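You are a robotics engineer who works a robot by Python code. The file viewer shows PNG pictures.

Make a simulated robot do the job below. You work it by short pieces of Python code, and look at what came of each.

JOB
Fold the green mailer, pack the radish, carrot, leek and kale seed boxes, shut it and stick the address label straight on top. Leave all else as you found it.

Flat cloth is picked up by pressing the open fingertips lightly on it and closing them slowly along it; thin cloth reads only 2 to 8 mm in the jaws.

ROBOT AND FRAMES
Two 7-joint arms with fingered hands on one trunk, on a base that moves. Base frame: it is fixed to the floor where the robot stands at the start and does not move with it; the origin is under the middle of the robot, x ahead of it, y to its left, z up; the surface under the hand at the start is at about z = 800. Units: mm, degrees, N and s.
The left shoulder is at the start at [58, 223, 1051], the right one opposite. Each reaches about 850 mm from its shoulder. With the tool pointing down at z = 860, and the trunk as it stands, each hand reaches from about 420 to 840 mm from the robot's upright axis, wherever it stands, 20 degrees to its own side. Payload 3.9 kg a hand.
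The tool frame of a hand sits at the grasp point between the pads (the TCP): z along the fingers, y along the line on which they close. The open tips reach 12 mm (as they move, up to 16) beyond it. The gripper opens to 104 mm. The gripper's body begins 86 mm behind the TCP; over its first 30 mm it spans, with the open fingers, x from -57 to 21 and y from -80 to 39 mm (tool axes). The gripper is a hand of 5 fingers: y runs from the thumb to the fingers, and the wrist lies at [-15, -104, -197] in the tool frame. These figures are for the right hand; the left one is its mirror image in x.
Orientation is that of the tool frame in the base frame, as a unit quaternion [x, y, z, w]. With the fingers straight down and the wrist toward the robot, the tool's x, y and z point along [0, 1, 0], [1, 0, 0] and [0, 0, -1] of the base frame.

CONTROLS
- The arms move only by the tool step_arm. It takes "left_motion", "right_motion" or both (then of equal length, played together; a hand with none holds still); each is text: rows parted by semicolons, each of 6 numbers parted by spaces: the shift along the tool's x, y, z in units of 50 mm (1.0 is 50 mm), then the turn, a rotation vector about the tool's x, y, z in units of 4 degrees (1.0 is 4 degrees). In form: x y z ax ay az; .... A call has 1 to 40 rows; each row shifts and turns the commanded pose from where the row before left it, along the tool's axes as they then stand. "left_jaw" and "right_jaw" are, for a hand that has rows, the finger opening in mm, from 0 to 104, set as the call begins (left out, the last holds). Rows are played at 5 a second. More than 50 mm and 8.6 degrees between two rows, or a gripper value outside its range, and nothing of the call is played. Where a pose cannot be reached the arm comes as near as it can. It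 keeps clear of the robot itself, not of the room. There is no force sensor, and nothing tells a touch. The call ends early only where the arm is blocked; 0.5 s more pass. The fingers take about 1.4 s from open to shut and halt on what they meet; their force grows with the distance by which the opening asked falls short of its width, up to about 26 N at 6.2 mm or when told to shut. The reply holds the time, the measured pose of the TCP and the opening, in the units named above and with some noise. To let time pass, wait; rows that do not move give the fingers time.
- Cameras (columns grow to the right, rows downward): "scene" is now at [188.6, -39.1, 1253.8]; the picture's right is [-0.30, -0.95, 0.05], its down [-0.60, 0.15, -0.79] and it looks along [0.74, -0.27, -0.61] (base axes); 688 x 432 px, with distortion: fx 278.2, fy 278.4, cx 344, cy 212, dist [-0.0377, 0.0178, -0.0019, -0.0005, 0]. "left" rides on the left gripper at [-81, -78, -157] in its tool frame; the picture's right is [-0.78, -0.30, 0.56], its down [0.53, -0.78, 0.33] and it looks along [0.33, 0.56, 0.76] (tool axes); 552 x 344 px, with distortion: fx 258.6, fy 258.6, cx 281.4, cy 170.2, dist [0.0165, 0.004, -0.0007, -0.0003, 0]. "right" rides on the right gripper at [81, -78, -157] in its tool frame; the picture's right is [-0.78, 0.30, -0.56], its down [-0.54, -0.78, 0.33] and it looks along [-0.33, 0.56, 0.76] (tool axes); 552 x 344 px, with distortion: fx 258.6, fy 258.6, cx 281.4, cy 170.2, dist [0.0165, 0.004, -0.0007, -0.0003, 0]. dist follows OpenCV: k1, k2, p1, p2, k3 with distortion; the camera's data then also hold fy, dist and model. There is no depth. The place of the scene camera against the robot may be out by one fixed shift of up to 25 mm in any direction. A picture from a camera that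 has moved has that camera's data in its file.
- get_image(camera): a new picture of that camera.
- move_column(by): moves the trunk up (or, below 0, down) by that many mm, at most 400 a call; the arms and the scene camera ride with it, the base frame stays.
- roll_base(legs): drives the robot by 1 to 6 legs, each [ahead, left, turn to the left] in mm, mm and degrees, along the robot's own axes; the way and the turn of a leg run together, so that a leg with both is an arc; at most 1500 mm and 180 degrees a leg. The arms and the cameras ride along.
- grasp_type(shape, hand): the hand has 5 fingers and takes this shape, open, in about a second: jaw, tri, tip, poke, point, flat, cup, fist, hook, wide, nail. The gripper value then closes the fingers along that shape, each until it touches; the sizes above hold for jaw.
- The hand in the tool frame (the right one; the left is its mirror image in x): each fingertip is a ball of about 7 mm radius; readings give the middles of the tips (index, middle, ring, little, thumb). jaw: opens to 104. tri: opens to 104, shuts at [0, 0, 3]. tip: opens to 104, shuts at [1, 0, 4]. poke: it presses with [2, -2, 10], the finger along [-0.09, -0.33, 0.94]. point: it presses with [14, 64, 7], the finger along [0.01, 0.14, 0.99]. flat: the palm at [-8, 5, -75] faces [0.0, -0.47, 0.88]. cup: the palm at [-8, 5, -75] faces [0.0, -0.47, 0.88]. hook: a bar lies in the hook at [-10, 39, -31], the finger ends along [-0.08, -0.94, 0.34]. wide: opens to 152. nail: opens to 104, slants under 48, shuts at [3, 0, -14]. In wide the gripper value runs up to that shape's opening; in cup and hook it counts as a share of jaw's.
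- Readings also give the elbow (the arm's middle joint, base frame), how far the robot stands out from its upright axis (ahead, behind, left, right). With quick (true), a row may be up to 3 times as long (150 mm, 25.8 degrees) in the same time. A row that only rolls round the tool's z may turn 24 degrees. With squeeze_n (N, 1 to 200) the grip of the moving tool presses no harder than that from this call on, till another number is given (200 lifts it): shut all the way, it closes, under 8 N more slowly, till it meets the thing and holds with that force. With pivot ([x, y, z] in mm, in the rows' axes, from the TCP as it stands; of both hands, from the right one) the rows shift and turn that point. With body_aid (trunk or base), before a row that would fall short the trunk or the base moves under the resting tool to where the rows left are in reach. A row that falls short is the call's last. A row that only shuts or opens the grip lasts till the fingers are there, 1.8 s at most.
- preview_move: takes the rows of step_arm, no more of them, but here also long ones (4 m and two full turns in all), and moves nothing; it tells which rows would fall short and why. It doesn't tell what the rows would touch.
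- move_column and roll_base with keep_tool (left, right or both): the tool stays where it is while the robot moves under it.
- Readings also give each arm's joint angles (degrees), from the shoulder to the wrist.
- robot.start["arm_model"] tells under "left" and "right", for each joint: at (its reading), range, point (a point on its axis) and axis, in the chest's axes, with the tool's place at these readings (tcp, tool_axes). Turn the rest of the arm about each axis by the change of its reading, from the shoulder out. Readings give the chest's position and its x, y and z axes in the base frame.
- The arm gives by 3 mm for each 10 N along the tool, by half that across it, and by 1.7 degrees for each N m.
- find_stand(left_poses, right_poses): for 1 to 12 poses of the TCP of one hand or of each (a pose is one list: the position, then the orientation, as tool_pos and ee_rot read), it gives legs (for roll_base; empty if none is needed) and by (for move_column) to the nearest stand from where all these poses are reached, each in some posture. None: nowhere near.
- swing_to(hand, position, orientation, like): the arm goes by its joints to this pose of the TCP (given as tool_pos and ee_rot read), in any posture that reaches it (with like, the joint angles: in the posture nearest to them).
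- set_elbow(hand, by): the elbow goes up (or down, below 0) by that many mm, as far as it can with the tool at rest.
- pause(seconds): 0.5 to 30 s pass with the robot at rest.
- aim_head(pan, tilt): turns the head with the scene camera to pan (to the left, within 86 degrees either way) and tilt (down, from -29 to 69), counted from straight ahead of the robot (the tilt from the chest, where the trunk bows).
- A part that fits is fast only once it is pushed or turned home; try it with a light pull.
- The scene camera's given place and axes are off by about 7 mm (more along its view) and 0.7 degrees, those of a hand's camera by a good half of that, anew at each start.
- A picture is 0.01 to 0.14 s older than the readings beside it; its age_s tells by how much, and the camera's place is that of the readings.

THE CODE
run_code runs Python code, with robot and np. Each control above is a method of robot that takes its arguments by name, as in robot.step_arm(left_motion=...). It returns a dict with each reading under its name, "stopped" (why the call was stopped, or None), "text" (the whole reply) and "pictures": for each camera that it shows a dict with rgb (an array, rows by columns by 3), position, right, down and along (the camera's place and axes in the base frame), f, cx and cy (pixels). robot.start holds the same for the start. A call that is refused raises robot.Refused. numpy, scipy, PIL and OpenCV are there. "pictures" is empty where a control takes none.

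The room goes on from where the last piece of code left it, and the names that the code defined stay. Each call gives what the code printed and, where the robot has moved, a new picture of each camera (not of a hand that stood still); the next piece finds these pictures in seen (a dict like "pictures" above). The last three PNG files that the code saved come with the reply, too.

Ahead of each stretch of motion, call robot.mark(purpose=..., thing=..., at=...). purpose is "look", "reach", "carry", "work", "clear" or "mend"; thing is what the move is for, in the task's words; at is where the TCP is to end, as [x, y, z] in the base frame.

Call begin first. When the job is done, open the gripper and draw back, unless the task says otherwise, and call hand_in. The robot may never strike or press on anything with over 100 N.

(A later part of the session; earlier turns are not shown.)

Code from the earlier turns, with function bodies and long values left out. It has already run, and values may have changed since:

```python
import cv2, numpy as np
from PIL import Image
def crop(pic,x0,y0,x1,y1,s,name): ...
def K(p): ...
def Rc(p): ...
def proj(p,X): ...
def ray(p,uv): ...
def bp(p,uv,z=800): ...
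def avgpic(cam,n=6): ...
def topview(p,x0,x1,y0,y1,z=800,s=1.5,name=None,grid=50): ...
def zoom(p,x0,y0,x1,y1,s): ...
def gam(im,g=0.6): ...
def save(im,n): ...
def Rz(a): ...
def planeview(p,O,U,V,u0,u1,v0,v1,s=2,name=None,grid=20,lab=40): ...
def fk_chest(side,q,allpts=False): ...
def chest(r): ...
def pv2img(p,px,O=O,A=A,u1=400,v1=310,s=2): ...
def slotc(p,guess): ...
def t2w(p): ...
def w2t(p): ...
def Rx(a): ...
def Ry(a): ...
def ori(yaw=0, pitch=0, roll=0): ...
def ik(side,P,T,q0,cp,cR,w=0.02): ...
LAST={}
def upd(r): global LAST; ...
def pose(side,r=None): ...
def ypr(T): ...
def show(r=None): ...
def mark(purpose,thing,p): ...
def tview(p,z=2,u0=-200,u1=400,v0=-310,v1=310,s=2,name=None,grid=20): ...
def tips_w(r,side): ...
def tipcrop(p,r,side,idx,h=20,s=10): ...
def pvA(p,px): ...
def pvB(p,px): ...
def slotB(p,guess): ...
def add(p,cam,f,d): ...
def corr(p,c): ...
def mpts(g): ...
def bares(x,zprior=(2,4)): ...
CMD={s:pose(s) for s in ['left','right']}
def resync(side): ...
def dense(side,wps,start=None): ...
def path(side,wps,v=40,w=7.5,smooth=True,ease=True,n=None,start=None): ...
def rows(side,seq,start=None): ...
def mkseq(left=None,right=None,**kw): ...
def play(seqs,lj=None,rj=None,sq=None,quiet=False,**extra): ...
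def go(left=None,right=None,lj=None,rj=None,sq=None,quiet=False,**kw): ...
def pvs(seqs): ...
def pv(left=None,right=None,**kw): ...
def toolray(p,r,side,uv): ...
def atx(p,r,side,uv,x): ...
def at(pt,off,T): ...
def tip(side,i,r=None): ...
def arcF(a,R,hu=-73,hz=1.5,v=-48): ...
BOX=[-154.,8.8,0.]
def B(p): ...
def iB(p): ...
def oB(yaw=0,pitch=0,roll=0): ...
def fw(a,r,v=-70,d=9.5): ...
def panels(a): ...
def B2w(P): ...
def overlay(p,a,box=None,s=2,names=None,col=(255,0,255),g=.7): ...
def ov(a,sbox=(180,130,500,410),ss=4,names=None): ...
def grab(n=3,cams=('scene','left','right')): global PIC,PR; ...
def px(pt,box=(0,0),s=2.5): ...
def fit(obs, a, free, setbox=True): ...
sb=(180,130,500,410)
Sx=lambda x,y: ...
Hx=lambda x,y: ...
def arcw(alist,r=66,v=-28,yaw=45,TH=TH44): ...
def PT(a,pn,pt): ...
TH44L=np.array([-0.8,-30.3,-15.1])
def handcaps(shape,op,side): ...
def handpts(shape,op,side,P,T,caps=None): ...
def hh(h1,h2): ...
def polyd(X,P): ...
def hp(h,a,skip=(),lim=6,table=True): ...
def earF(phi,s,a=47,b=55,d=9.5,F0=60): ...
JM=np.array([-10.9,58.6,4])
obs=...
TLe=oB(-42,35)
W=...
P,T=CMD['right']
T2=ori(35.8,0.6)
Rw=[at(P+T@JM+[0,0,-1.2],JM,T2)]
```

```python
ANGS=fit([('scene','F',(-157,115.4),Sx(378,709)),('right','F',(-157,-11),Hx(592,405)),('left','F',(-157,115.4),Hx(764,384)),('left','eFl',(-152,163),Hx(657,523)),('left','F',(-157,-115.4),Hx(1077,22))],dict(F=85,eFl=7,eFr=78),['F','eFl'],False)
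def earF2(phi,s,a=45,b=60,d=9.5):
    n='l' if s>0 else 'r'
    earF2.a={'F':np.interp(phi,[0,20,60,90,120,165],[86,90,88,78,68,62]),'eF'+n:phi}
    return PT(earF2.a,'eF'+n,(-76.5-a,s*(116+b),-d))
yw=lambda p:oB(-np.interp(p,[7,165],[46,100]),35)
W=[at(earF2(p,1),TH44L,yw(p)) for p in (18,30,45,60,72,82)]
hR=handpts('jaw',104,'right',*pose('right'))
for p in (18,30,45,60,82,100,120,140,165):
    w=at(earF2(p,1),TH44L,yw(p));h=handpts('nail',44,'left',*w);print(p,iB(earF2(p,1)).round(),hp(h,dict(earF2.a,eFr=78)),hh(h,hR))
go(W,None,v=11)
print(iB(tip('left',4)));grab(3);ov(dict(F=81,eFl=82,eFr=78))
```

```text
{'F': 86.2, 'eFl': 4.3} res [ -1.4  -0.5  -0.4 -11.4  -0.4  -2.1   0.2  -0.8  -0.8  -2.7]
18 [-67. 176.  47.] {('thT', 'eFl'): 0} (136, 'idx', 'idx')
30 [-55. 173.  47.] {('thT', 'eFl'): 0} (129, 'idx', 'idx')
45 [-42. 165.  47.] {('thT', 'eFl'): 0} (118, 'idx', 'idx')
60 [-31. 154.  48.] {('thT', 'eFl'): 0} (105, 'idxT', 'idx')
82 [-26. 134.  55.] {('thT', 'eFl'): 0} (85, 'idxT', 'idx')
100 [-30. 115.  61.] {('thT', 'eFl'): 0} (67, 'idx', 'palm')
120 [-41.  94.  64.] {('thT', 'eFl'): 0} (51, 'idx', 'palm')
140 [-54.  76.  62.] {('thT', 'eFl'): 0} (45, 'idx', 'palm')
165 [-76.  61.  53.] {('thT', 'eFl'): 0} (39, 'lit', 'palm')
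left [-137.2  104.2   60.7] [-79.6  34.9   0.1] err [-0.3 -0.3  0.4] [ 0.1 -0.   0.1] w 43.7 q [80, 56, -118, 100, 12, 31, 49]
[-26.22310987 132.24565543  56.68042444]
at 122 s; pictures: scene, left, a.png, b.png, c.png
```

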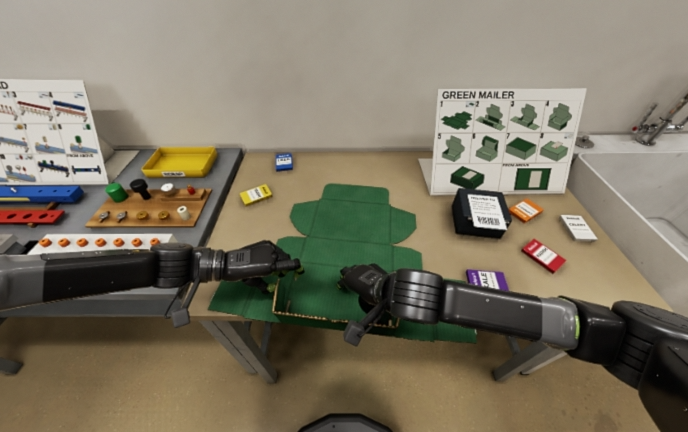

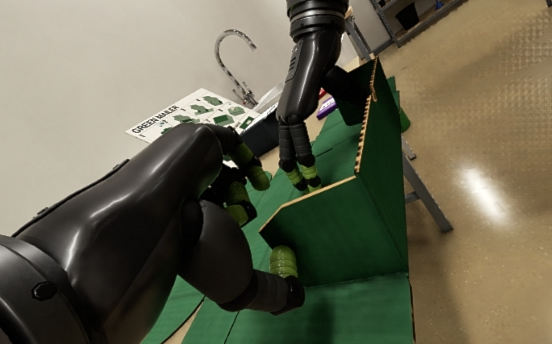

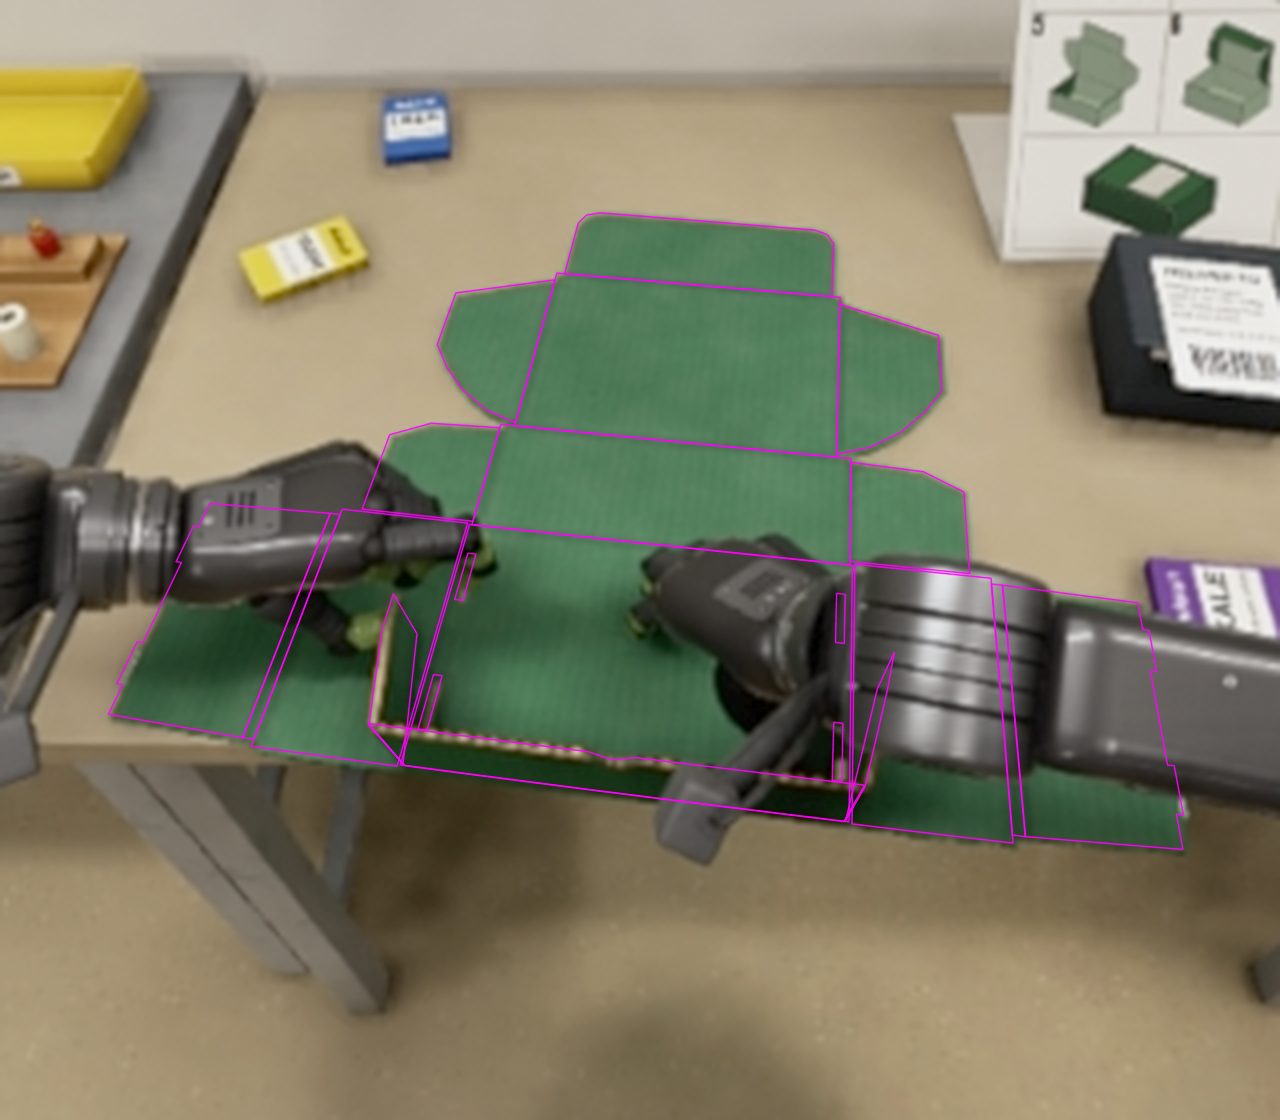

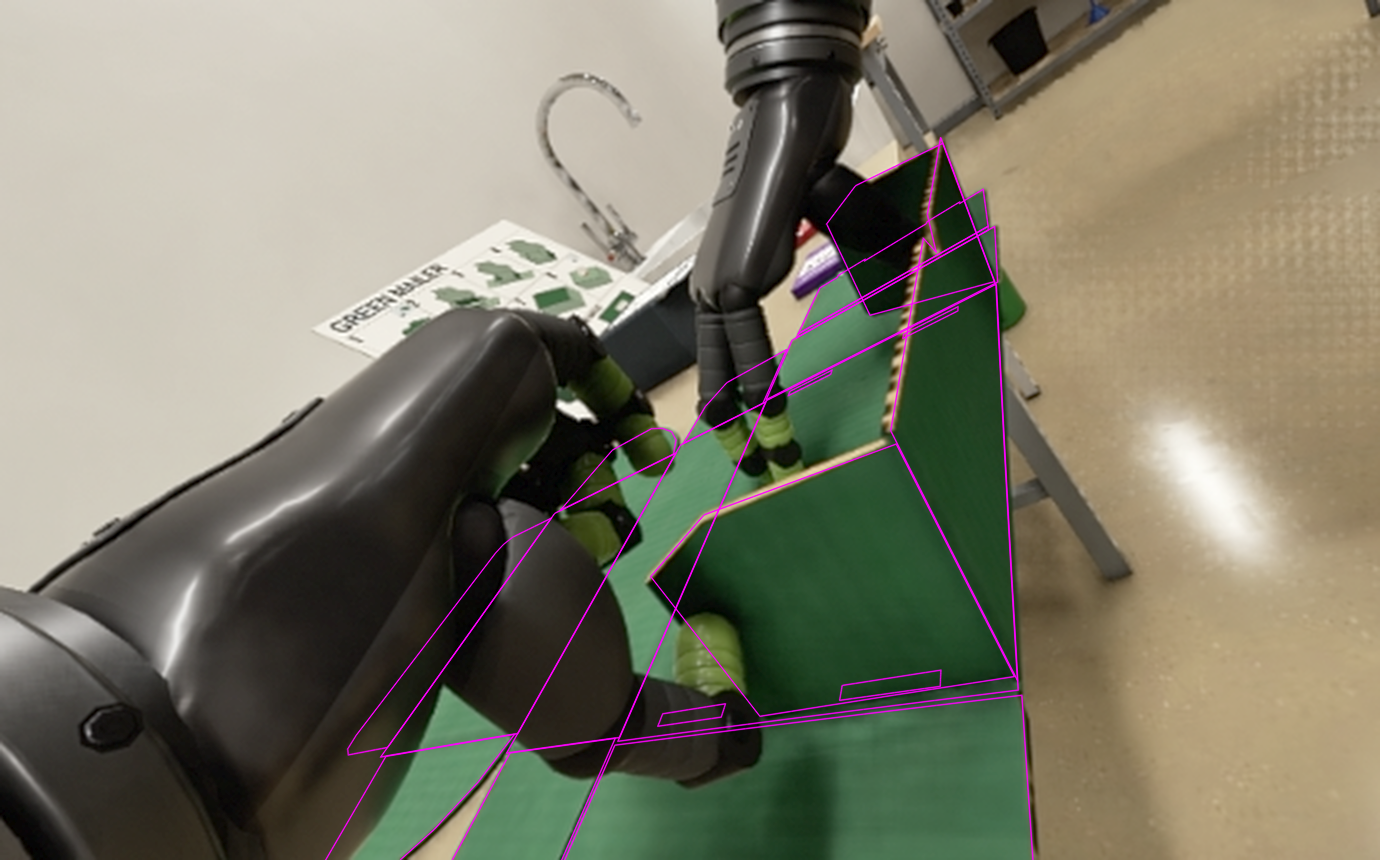

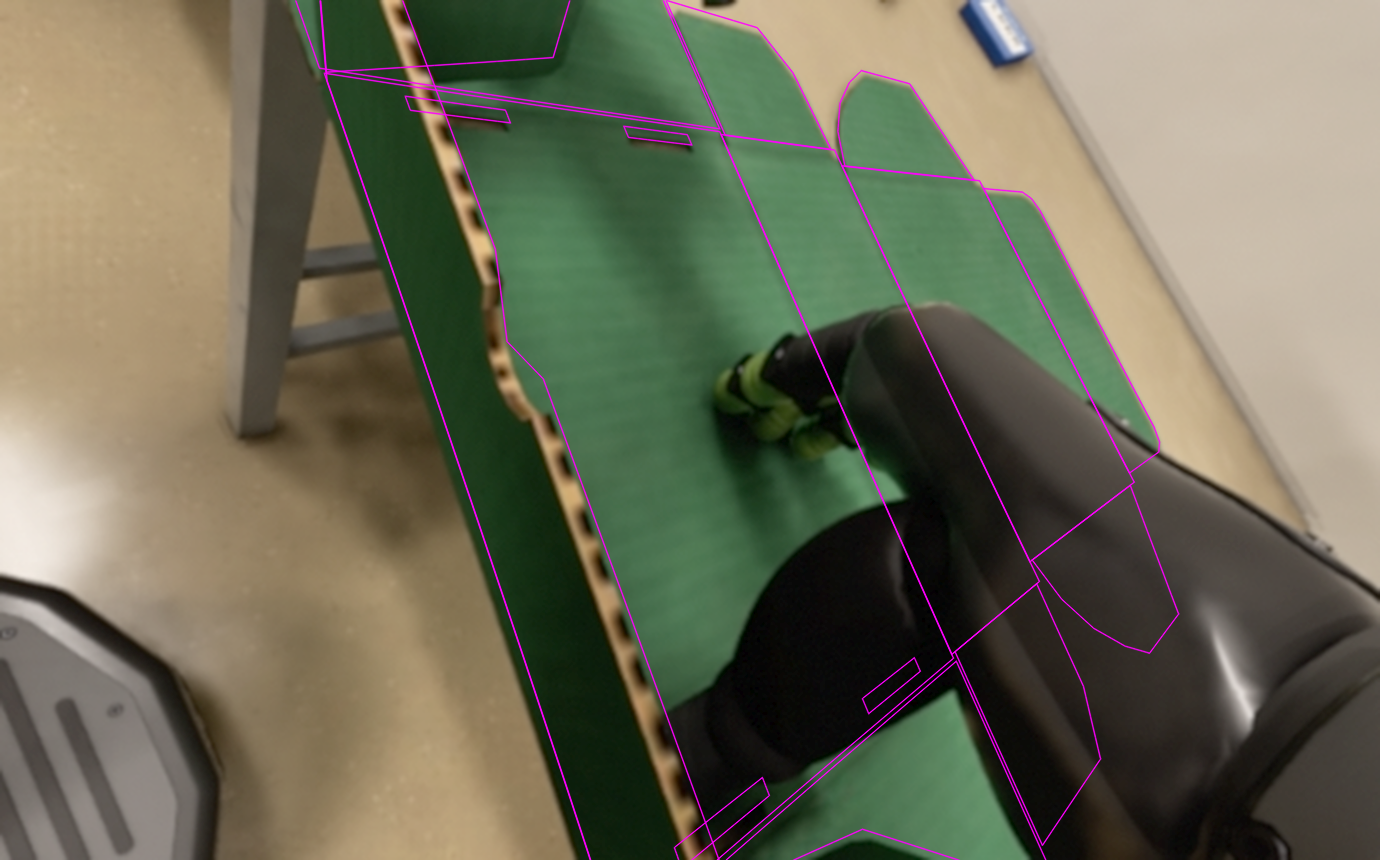

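```python
import inspect
show()
print(BOX)
```

```text
left [-137.2  104.2   60.7] [-79.6  34.9   0.1] nail 43.7 q [80, 56, -118, 100, 12, 31, 49] elb [-326.  476.  344.]
right [-165.   -37.7   12.9] [35.7  1.6  0. ] jaw 92.0 q [48, 36, -78, 120, 25, -65, 48] elb [-323. -409.  204.]
[-136.08607903806046, 1.0981124354396379, -7.98223381594229]
at 122 s; pictures: none, as the robot has not moved
```

```python
grab(3)
ANG={'F':81,'eFl':82,'eFr':76}
ov(ANG)
```

```text
at 128 s; pictures: a.png, b.png, c.png
```

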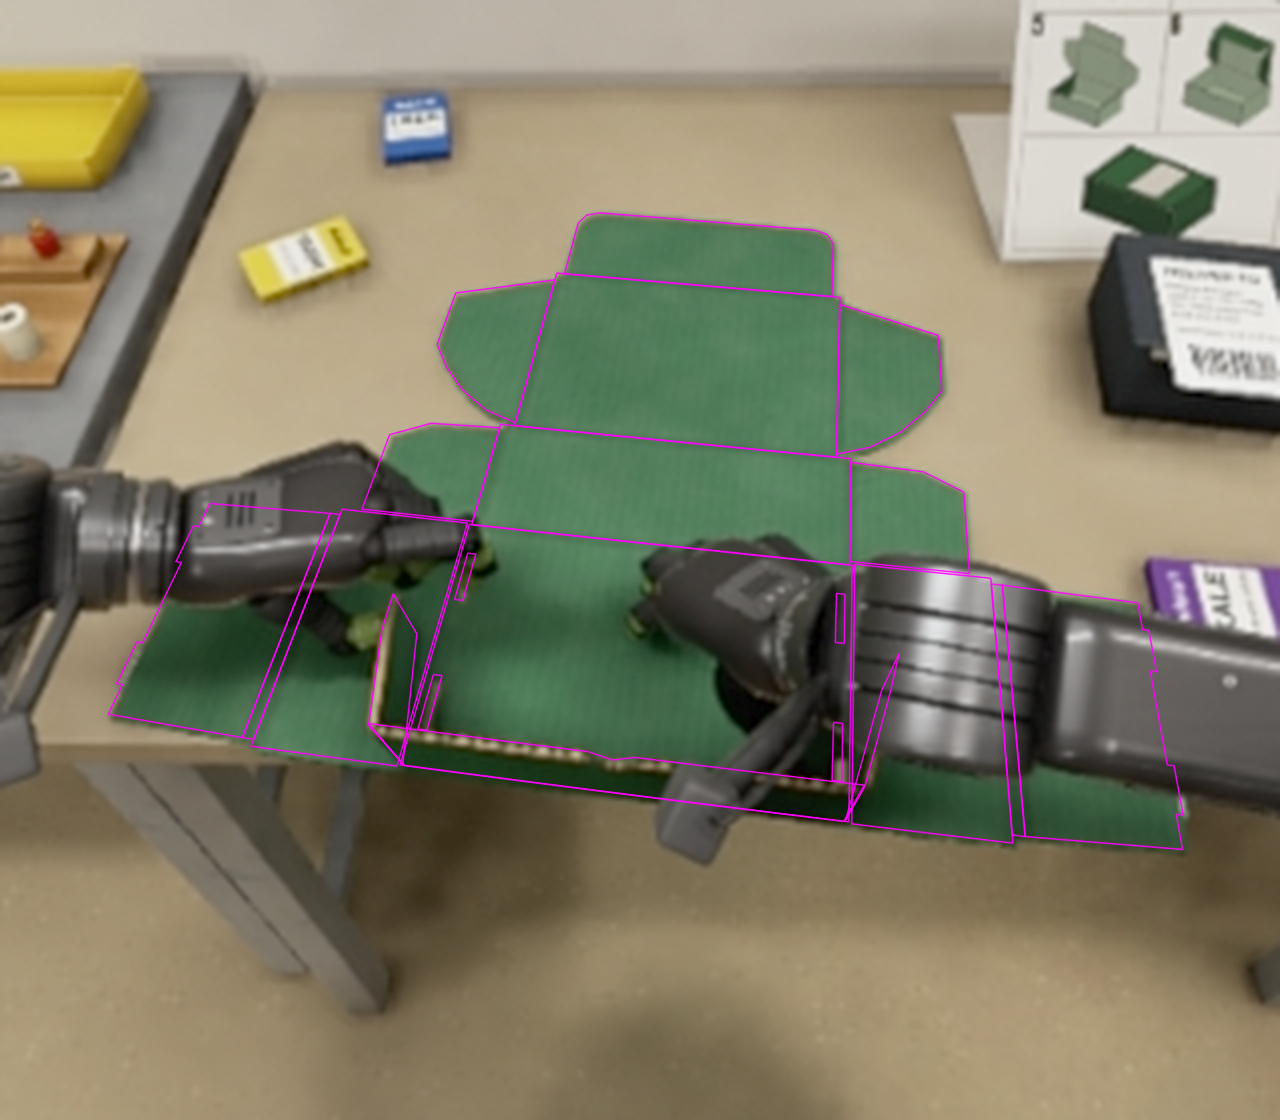

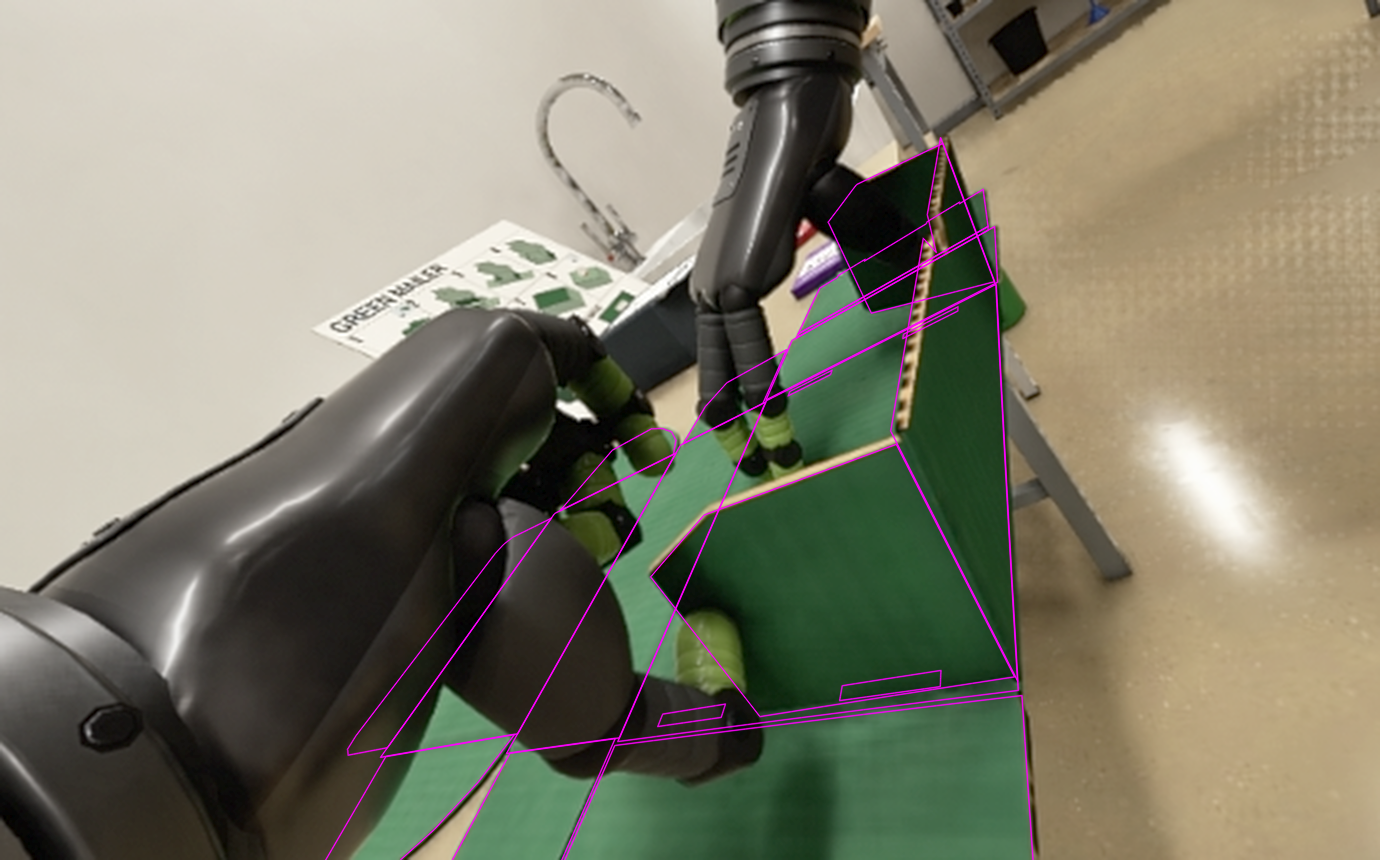

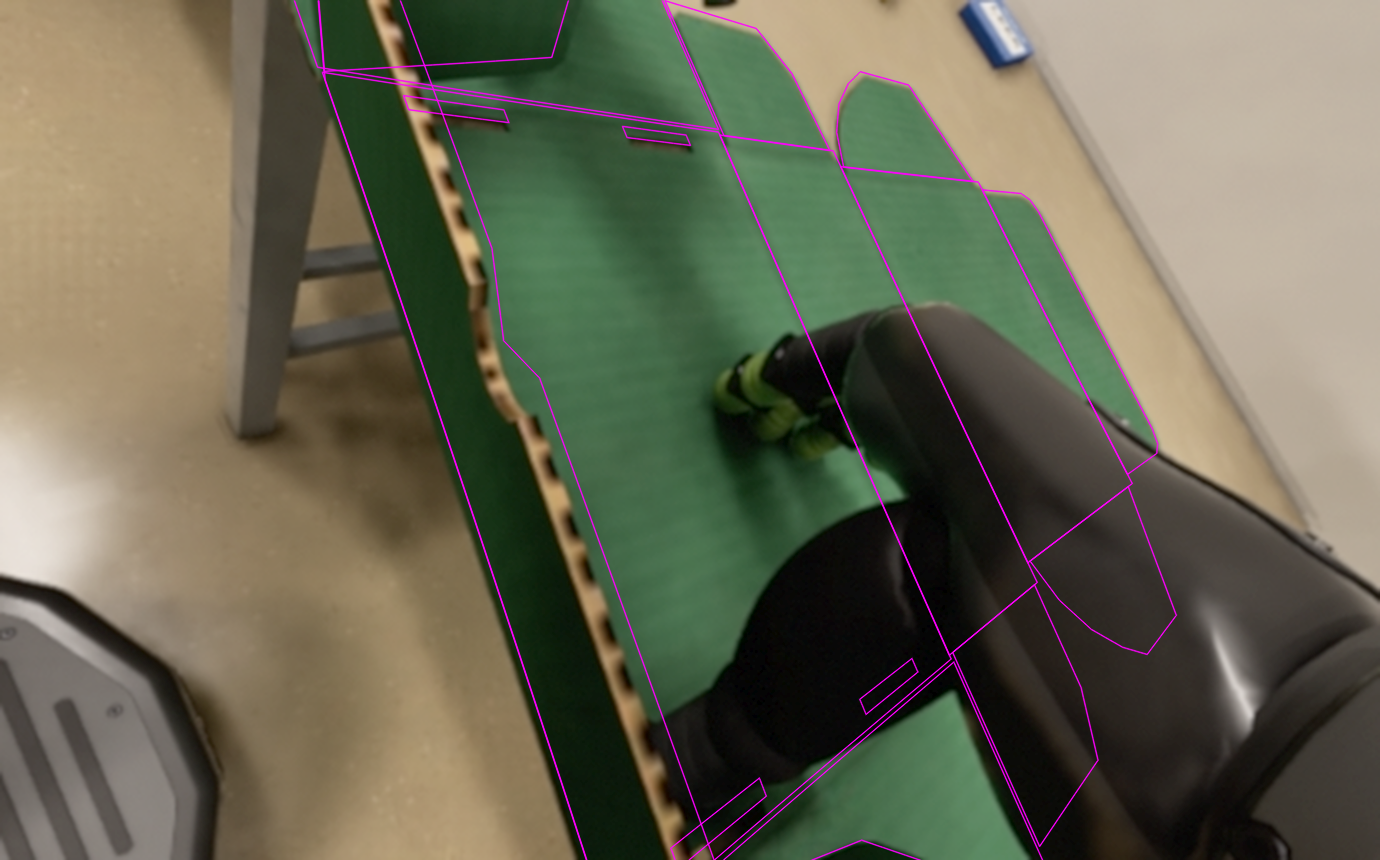

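```python
W=[at(earF2(p,1),TH44L,yw(p)) for p in (92,105,120,135,150,165)]
mark('work','left front ear of the green mailer',W[-1][0])
go(W,v=22,w=6)
grab(2);ANG={'F':64,'eFl':160,'eFr':76};ov(ANG)
```

```text
left [-212.1   37.9   57.9] [-108.2   35.4    0.4] err [ 0.2 -1.5  0.1] [-0.5 -0.2  0. ] w 44.1 q [86, 41, -126, 97, 4, 45, 52]
at 134 s; pictures: scene, left, a.png, b.png, c.png
```

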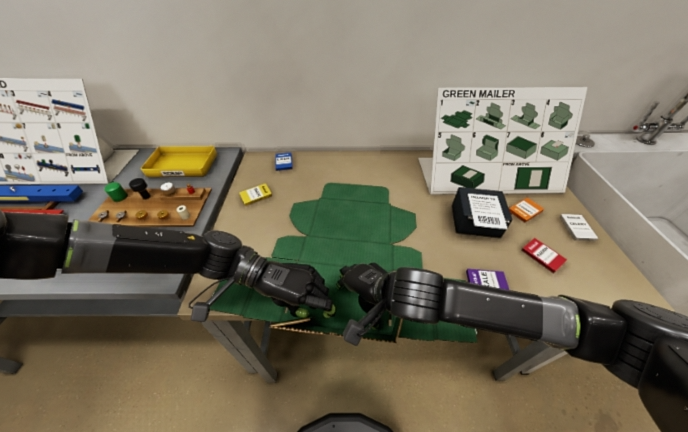

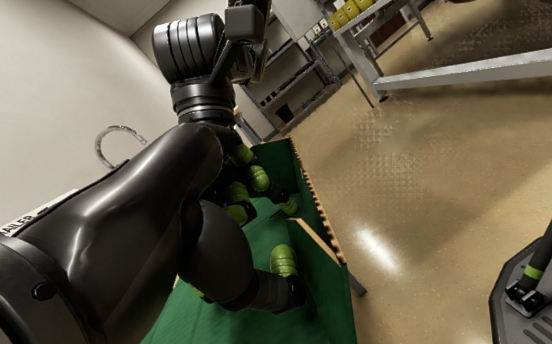

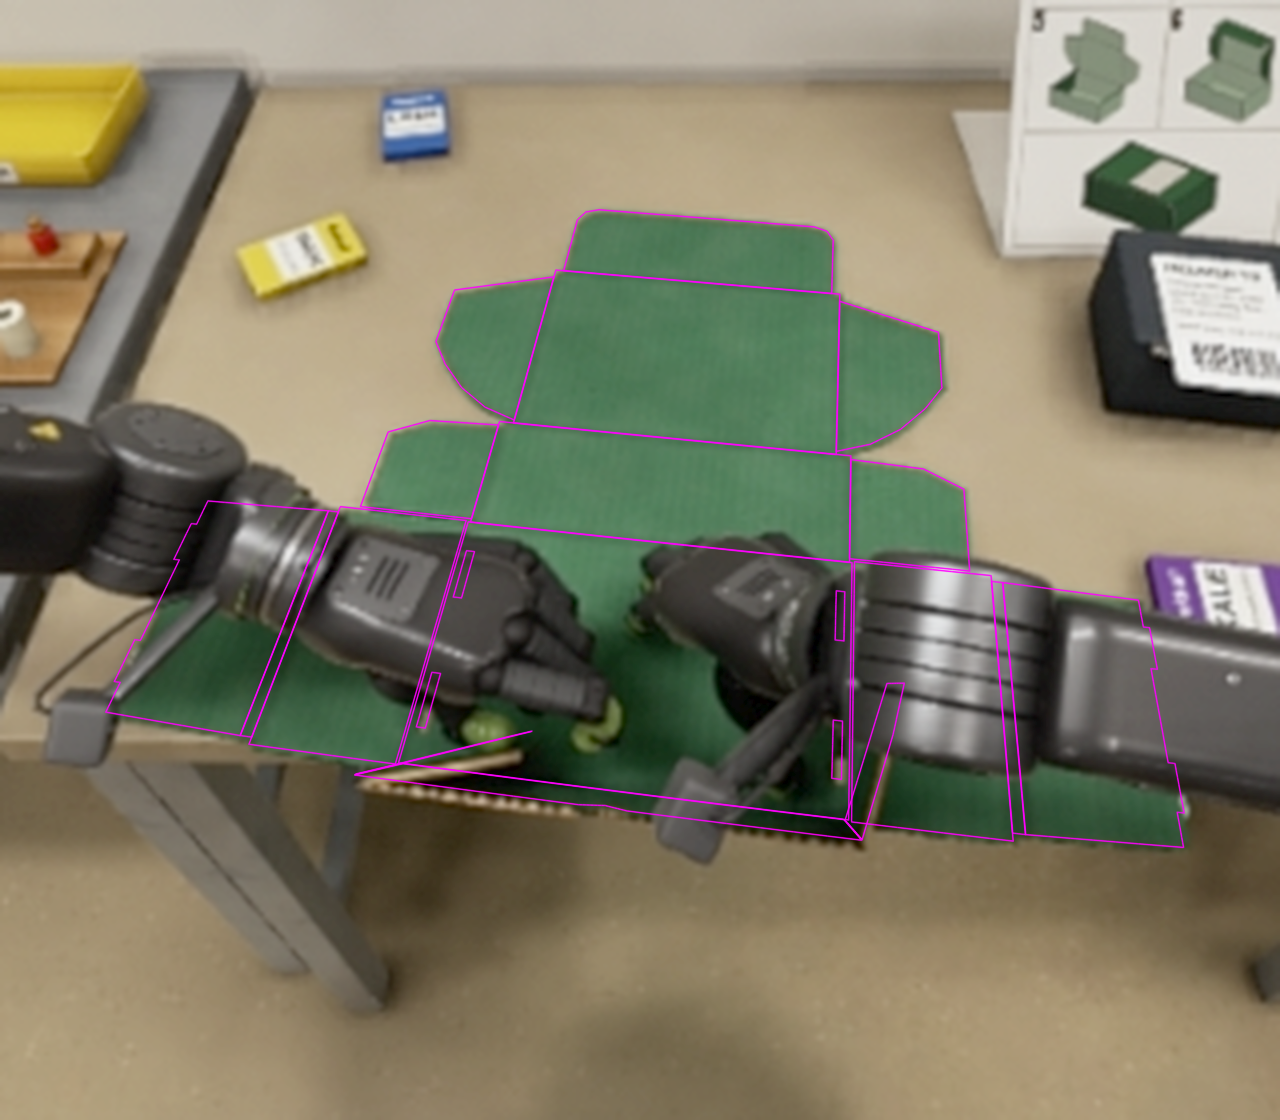

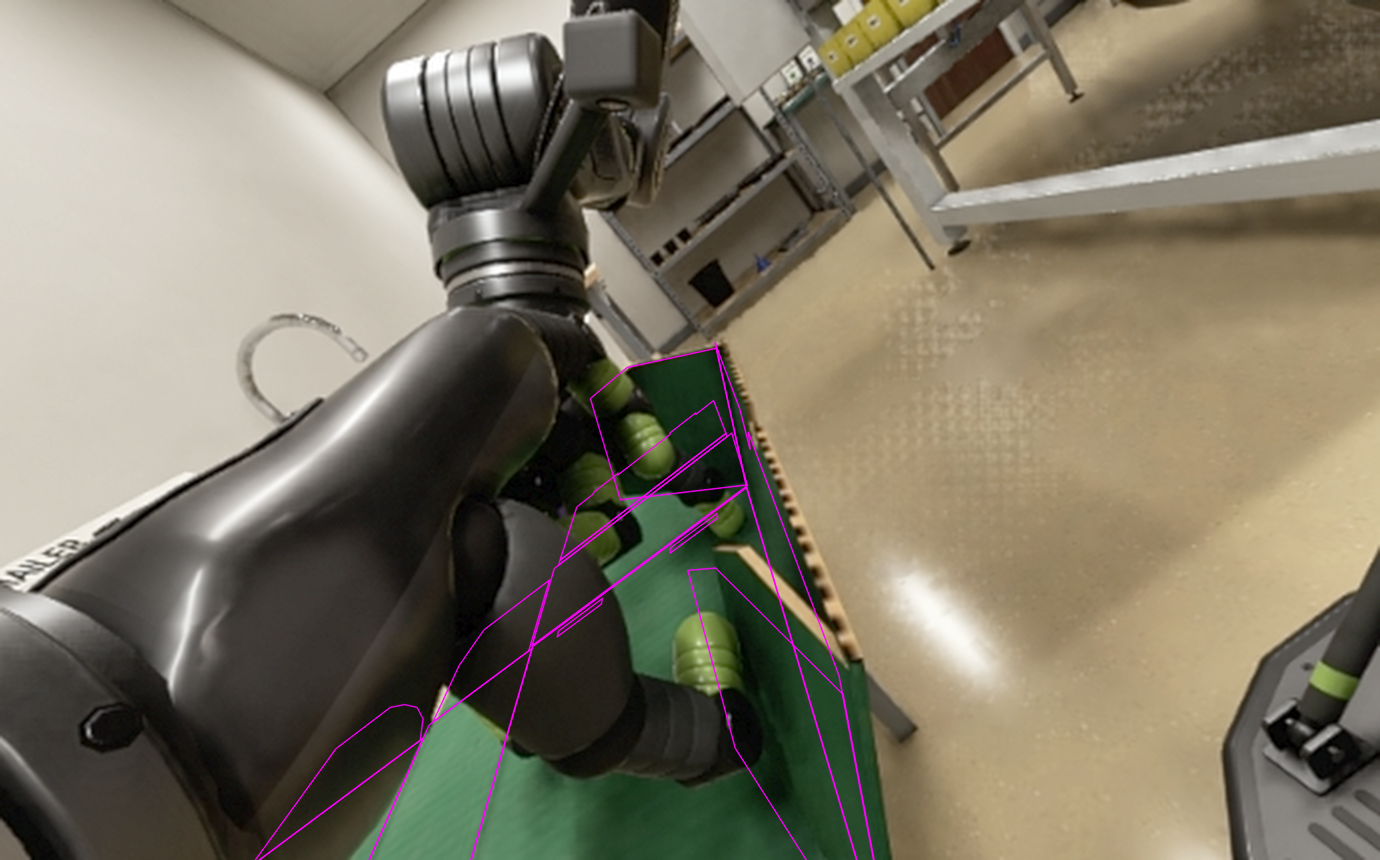

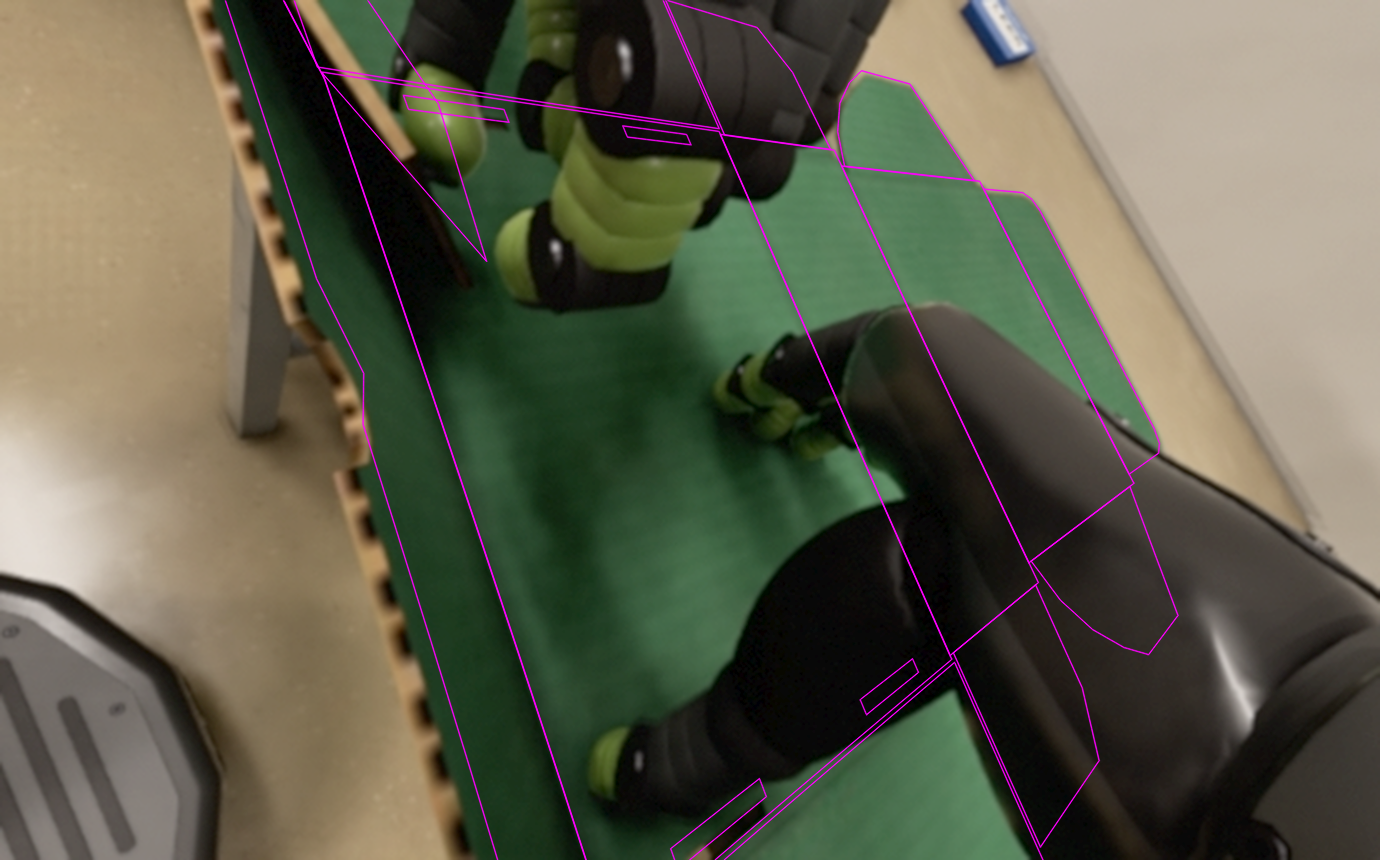

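```python
for i in range(5): print(i,tip('right',i).round(1),iB(tip('right',i)).round(1))
print('cmd',CMD['right'][0].round(1),ypr(CMD['right'][1]).round(1))
def tiltpose(PT0,ang,dz=0,ue=-183.5):
    R=Ry(-ang);c=np.array([ue,0,.5]);return (c+R@(PT0[0]-c)+[0,0,dz],R@PT0[1])
print(Ry(-10)@[1,0,0])
RH0=CMD['right']
def earK(phi,s,a=32,b=60,d=9.5,K=0):
    n='l' if s>0 else 'r'
    earK.a={'F':65,'eFl':78,'eFr':76,'K':K,'L':-K*1.3,'eK'+n:phi}
    return PT(earK.a,'eK'+n,(76.5+a,s*(116.5+b),-d))
TL=oB(-90,32)
for p in (20,40,60,90,120,150,165,172):
    P,T=at(earK(p,1),TH44L,TL);h=handpts('nail',44,'left',P,T)
    print(p,iB(earK(p,1)).round(0),hp(h,earK.a),hh(h,handpts('jaw',104,'right',*RH0)))
P,T=at(B([108,205,13]),TH44L,TL);h=handpts('nail',44,'left',P,T);print(hp(h,{'F':65}),hp(h,{'F':65,'tilt':9,'tu':-69}))
P,T=at(B([108,176,13]),TH44L,TL);h=handpts('nail',44,'left',P,T);print(hp(h,{'F':65,'tilt':9,'tu':-69}))
```

```text
0 [-121.     1.8   11.7] [14.9  2.8 11.7]
1 [-110.7  -12.1   10.4] [27.  -9.6 10.4]
2 [-101.2  -25.    13.9] [ 38.2 -21.   13.9]
3 [-93.7 -39.2  33.6] [ 47.6 -34.   33.6]
4 [-211.2  -70.7   11.1] [-64.5 -81.5  11.1]
cmd [-167.5  -36.8    6.3] [35.8  0.6  0. ]
[0.98480775 0.         0.17364818]
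20 [108. 176.  13.] {('thT', 'eKl'): 0, ('th', 'table'): 1, ('thT', 'table'): 3} (144, 'idx', 'idx')
40 [108. 169.  33.] {('thT', 'eKl'): 0} (144, 'idxT', 'idx')
60 [108. 155.  49.] {('thT', 'eKl'): 0} (139, 'idxT', 'idx')
90 [108. 126.  62.] {('thT', 'eKl'): 0} (122, 'idx', 'lit')
120 [108.  95.  58.] {('thT', 'eKl'): 0} (97, 'idxT', 'lit')
150 [108.  69.  40.] {('thT', 'eKl'): 0} (75, 'idxT', 'lit')
165 [109.  61.  26.] {('th', 'eKl'): 4, ('thT', 'eKl'): 0} (67, 'idxT', 'lit')
172 [108.  58.  19.] {('th', 'K'): 6, ('th', 'eKl'): 1, ('thT', 'eKl'): 0} (64, 'idx', 'lit')
{('th', 'table'): 1, ('thT', 'table'): 3} {('idxT', 'eKl'): 6, ('th', 'table'): 1, ('thT', 'table'): 3}
{('idxT', 'eKl'): 6, ('th', 'table'): 1, ('thT', 'table'): 3}
at 134 s; pictures: none, as the robot has not moved
```

```python
def chk(side,seq,shape,op,angs,skip=(),lim=5,step=1):
    for i in range(0,len(seq),step):
        a=angs(i) if callable(angs) else angs
        o=hp(handpts(shape,op,side,*seq[i]),a,skip,lim)
        if o: print(i,iB(seq[i][0]).round(0),o)
W=[at(earF2(p,1),TH44L,oB(-np.interp(p,[85,165],[90,100]),35)) for p in (145,125,105,88)]+[at(B([25,150,55]),TH44L,oB(-90,34)),at(B([95,203,30]),TH44L,TL),at(B([108,208,16]),TH44L,TL)]
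SL=path('left',W,v=32,w=6);print(len(SL))
chk('left',SL[5:],'nail',44,{'F':68,'eFl':82,'eFr':76})
RT=tiltpose(RH0,12,4)
n1=len(SL)-6
SR=[RH0]*n1+path('right',[tiltpose(RH0,6,3.5),RT],n=7,v=5,w=2.5)
print(len(SR));pvs({'left':SL,'right':SR})
```

```text
10
4 [109. 174.  19.] {('th', 'table'): 4}
11
11 rows: every row is in reach
left fingertips at the last pose, as now bent (base frame): [[661.0, 56.0, 848.0], [689.0, 93.0, 858.0], [707.0, 92.0, 863.0], [719.0, 91.0, 869.0], [683.0, 101.0, 817.0]]
right fingertips at the last pose, as now bent (base frame): [[507.0, -41.0, 821.0], [513.0, -57.0, 822.0], [517.0, -72.0, 828.0], [515.0, -86.0, 848.0], [400.0, -82.0, 803.0]]
at 136 s; pictures: scene
```

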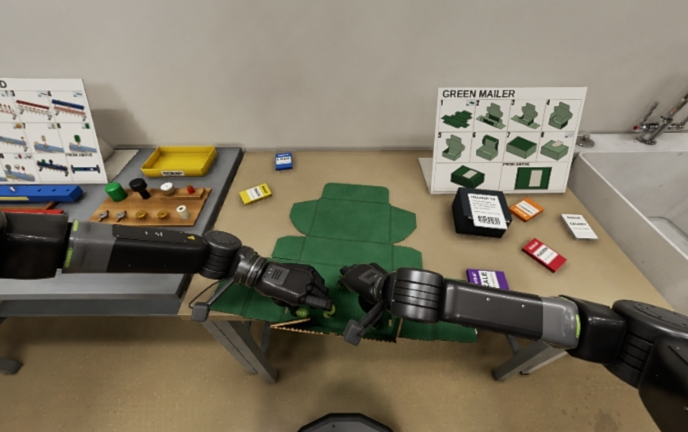

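```python
SL=path('left',W,v=27,w=6)
SR=[RH0]*(len(SL)-2)+path('right',[tiltpose(RH0,6,3.5),RT],n=6,v=6,w=3)
mark('reach','left back ear of the green mailer',W[-1][0])
play({'left':SL,'right':SR})
grab(2);ANG={'F':65,'eFl':80,'eFr':76,'tilt':9,'tu':-55};ov(ANG)
for i in (1,4): print(tip('right',i).round(1))
```

```text
left [ -4.  157.8  21.2] [-98.3  32.2   0.4] err [ 0.1 -0.8  1.9] [-0.3 -0.3 -0.1] w 44.1 q [72, 20, -120, 20, 6, 89, 58]
right [-168.1  -36.3   16.1] [36.4  9.9 -7.1] err [1.  0.5 2.6] [-0.2  0.4 -0. ] w 92.0 q [43, 37, -80, 124, 7, -67, 51]
[-113.9  -11.2   23.6]
[-213.9  -68.7    5.3]
at 143 s; pictures: scene, right, left, a.png, b.png, c.png
```

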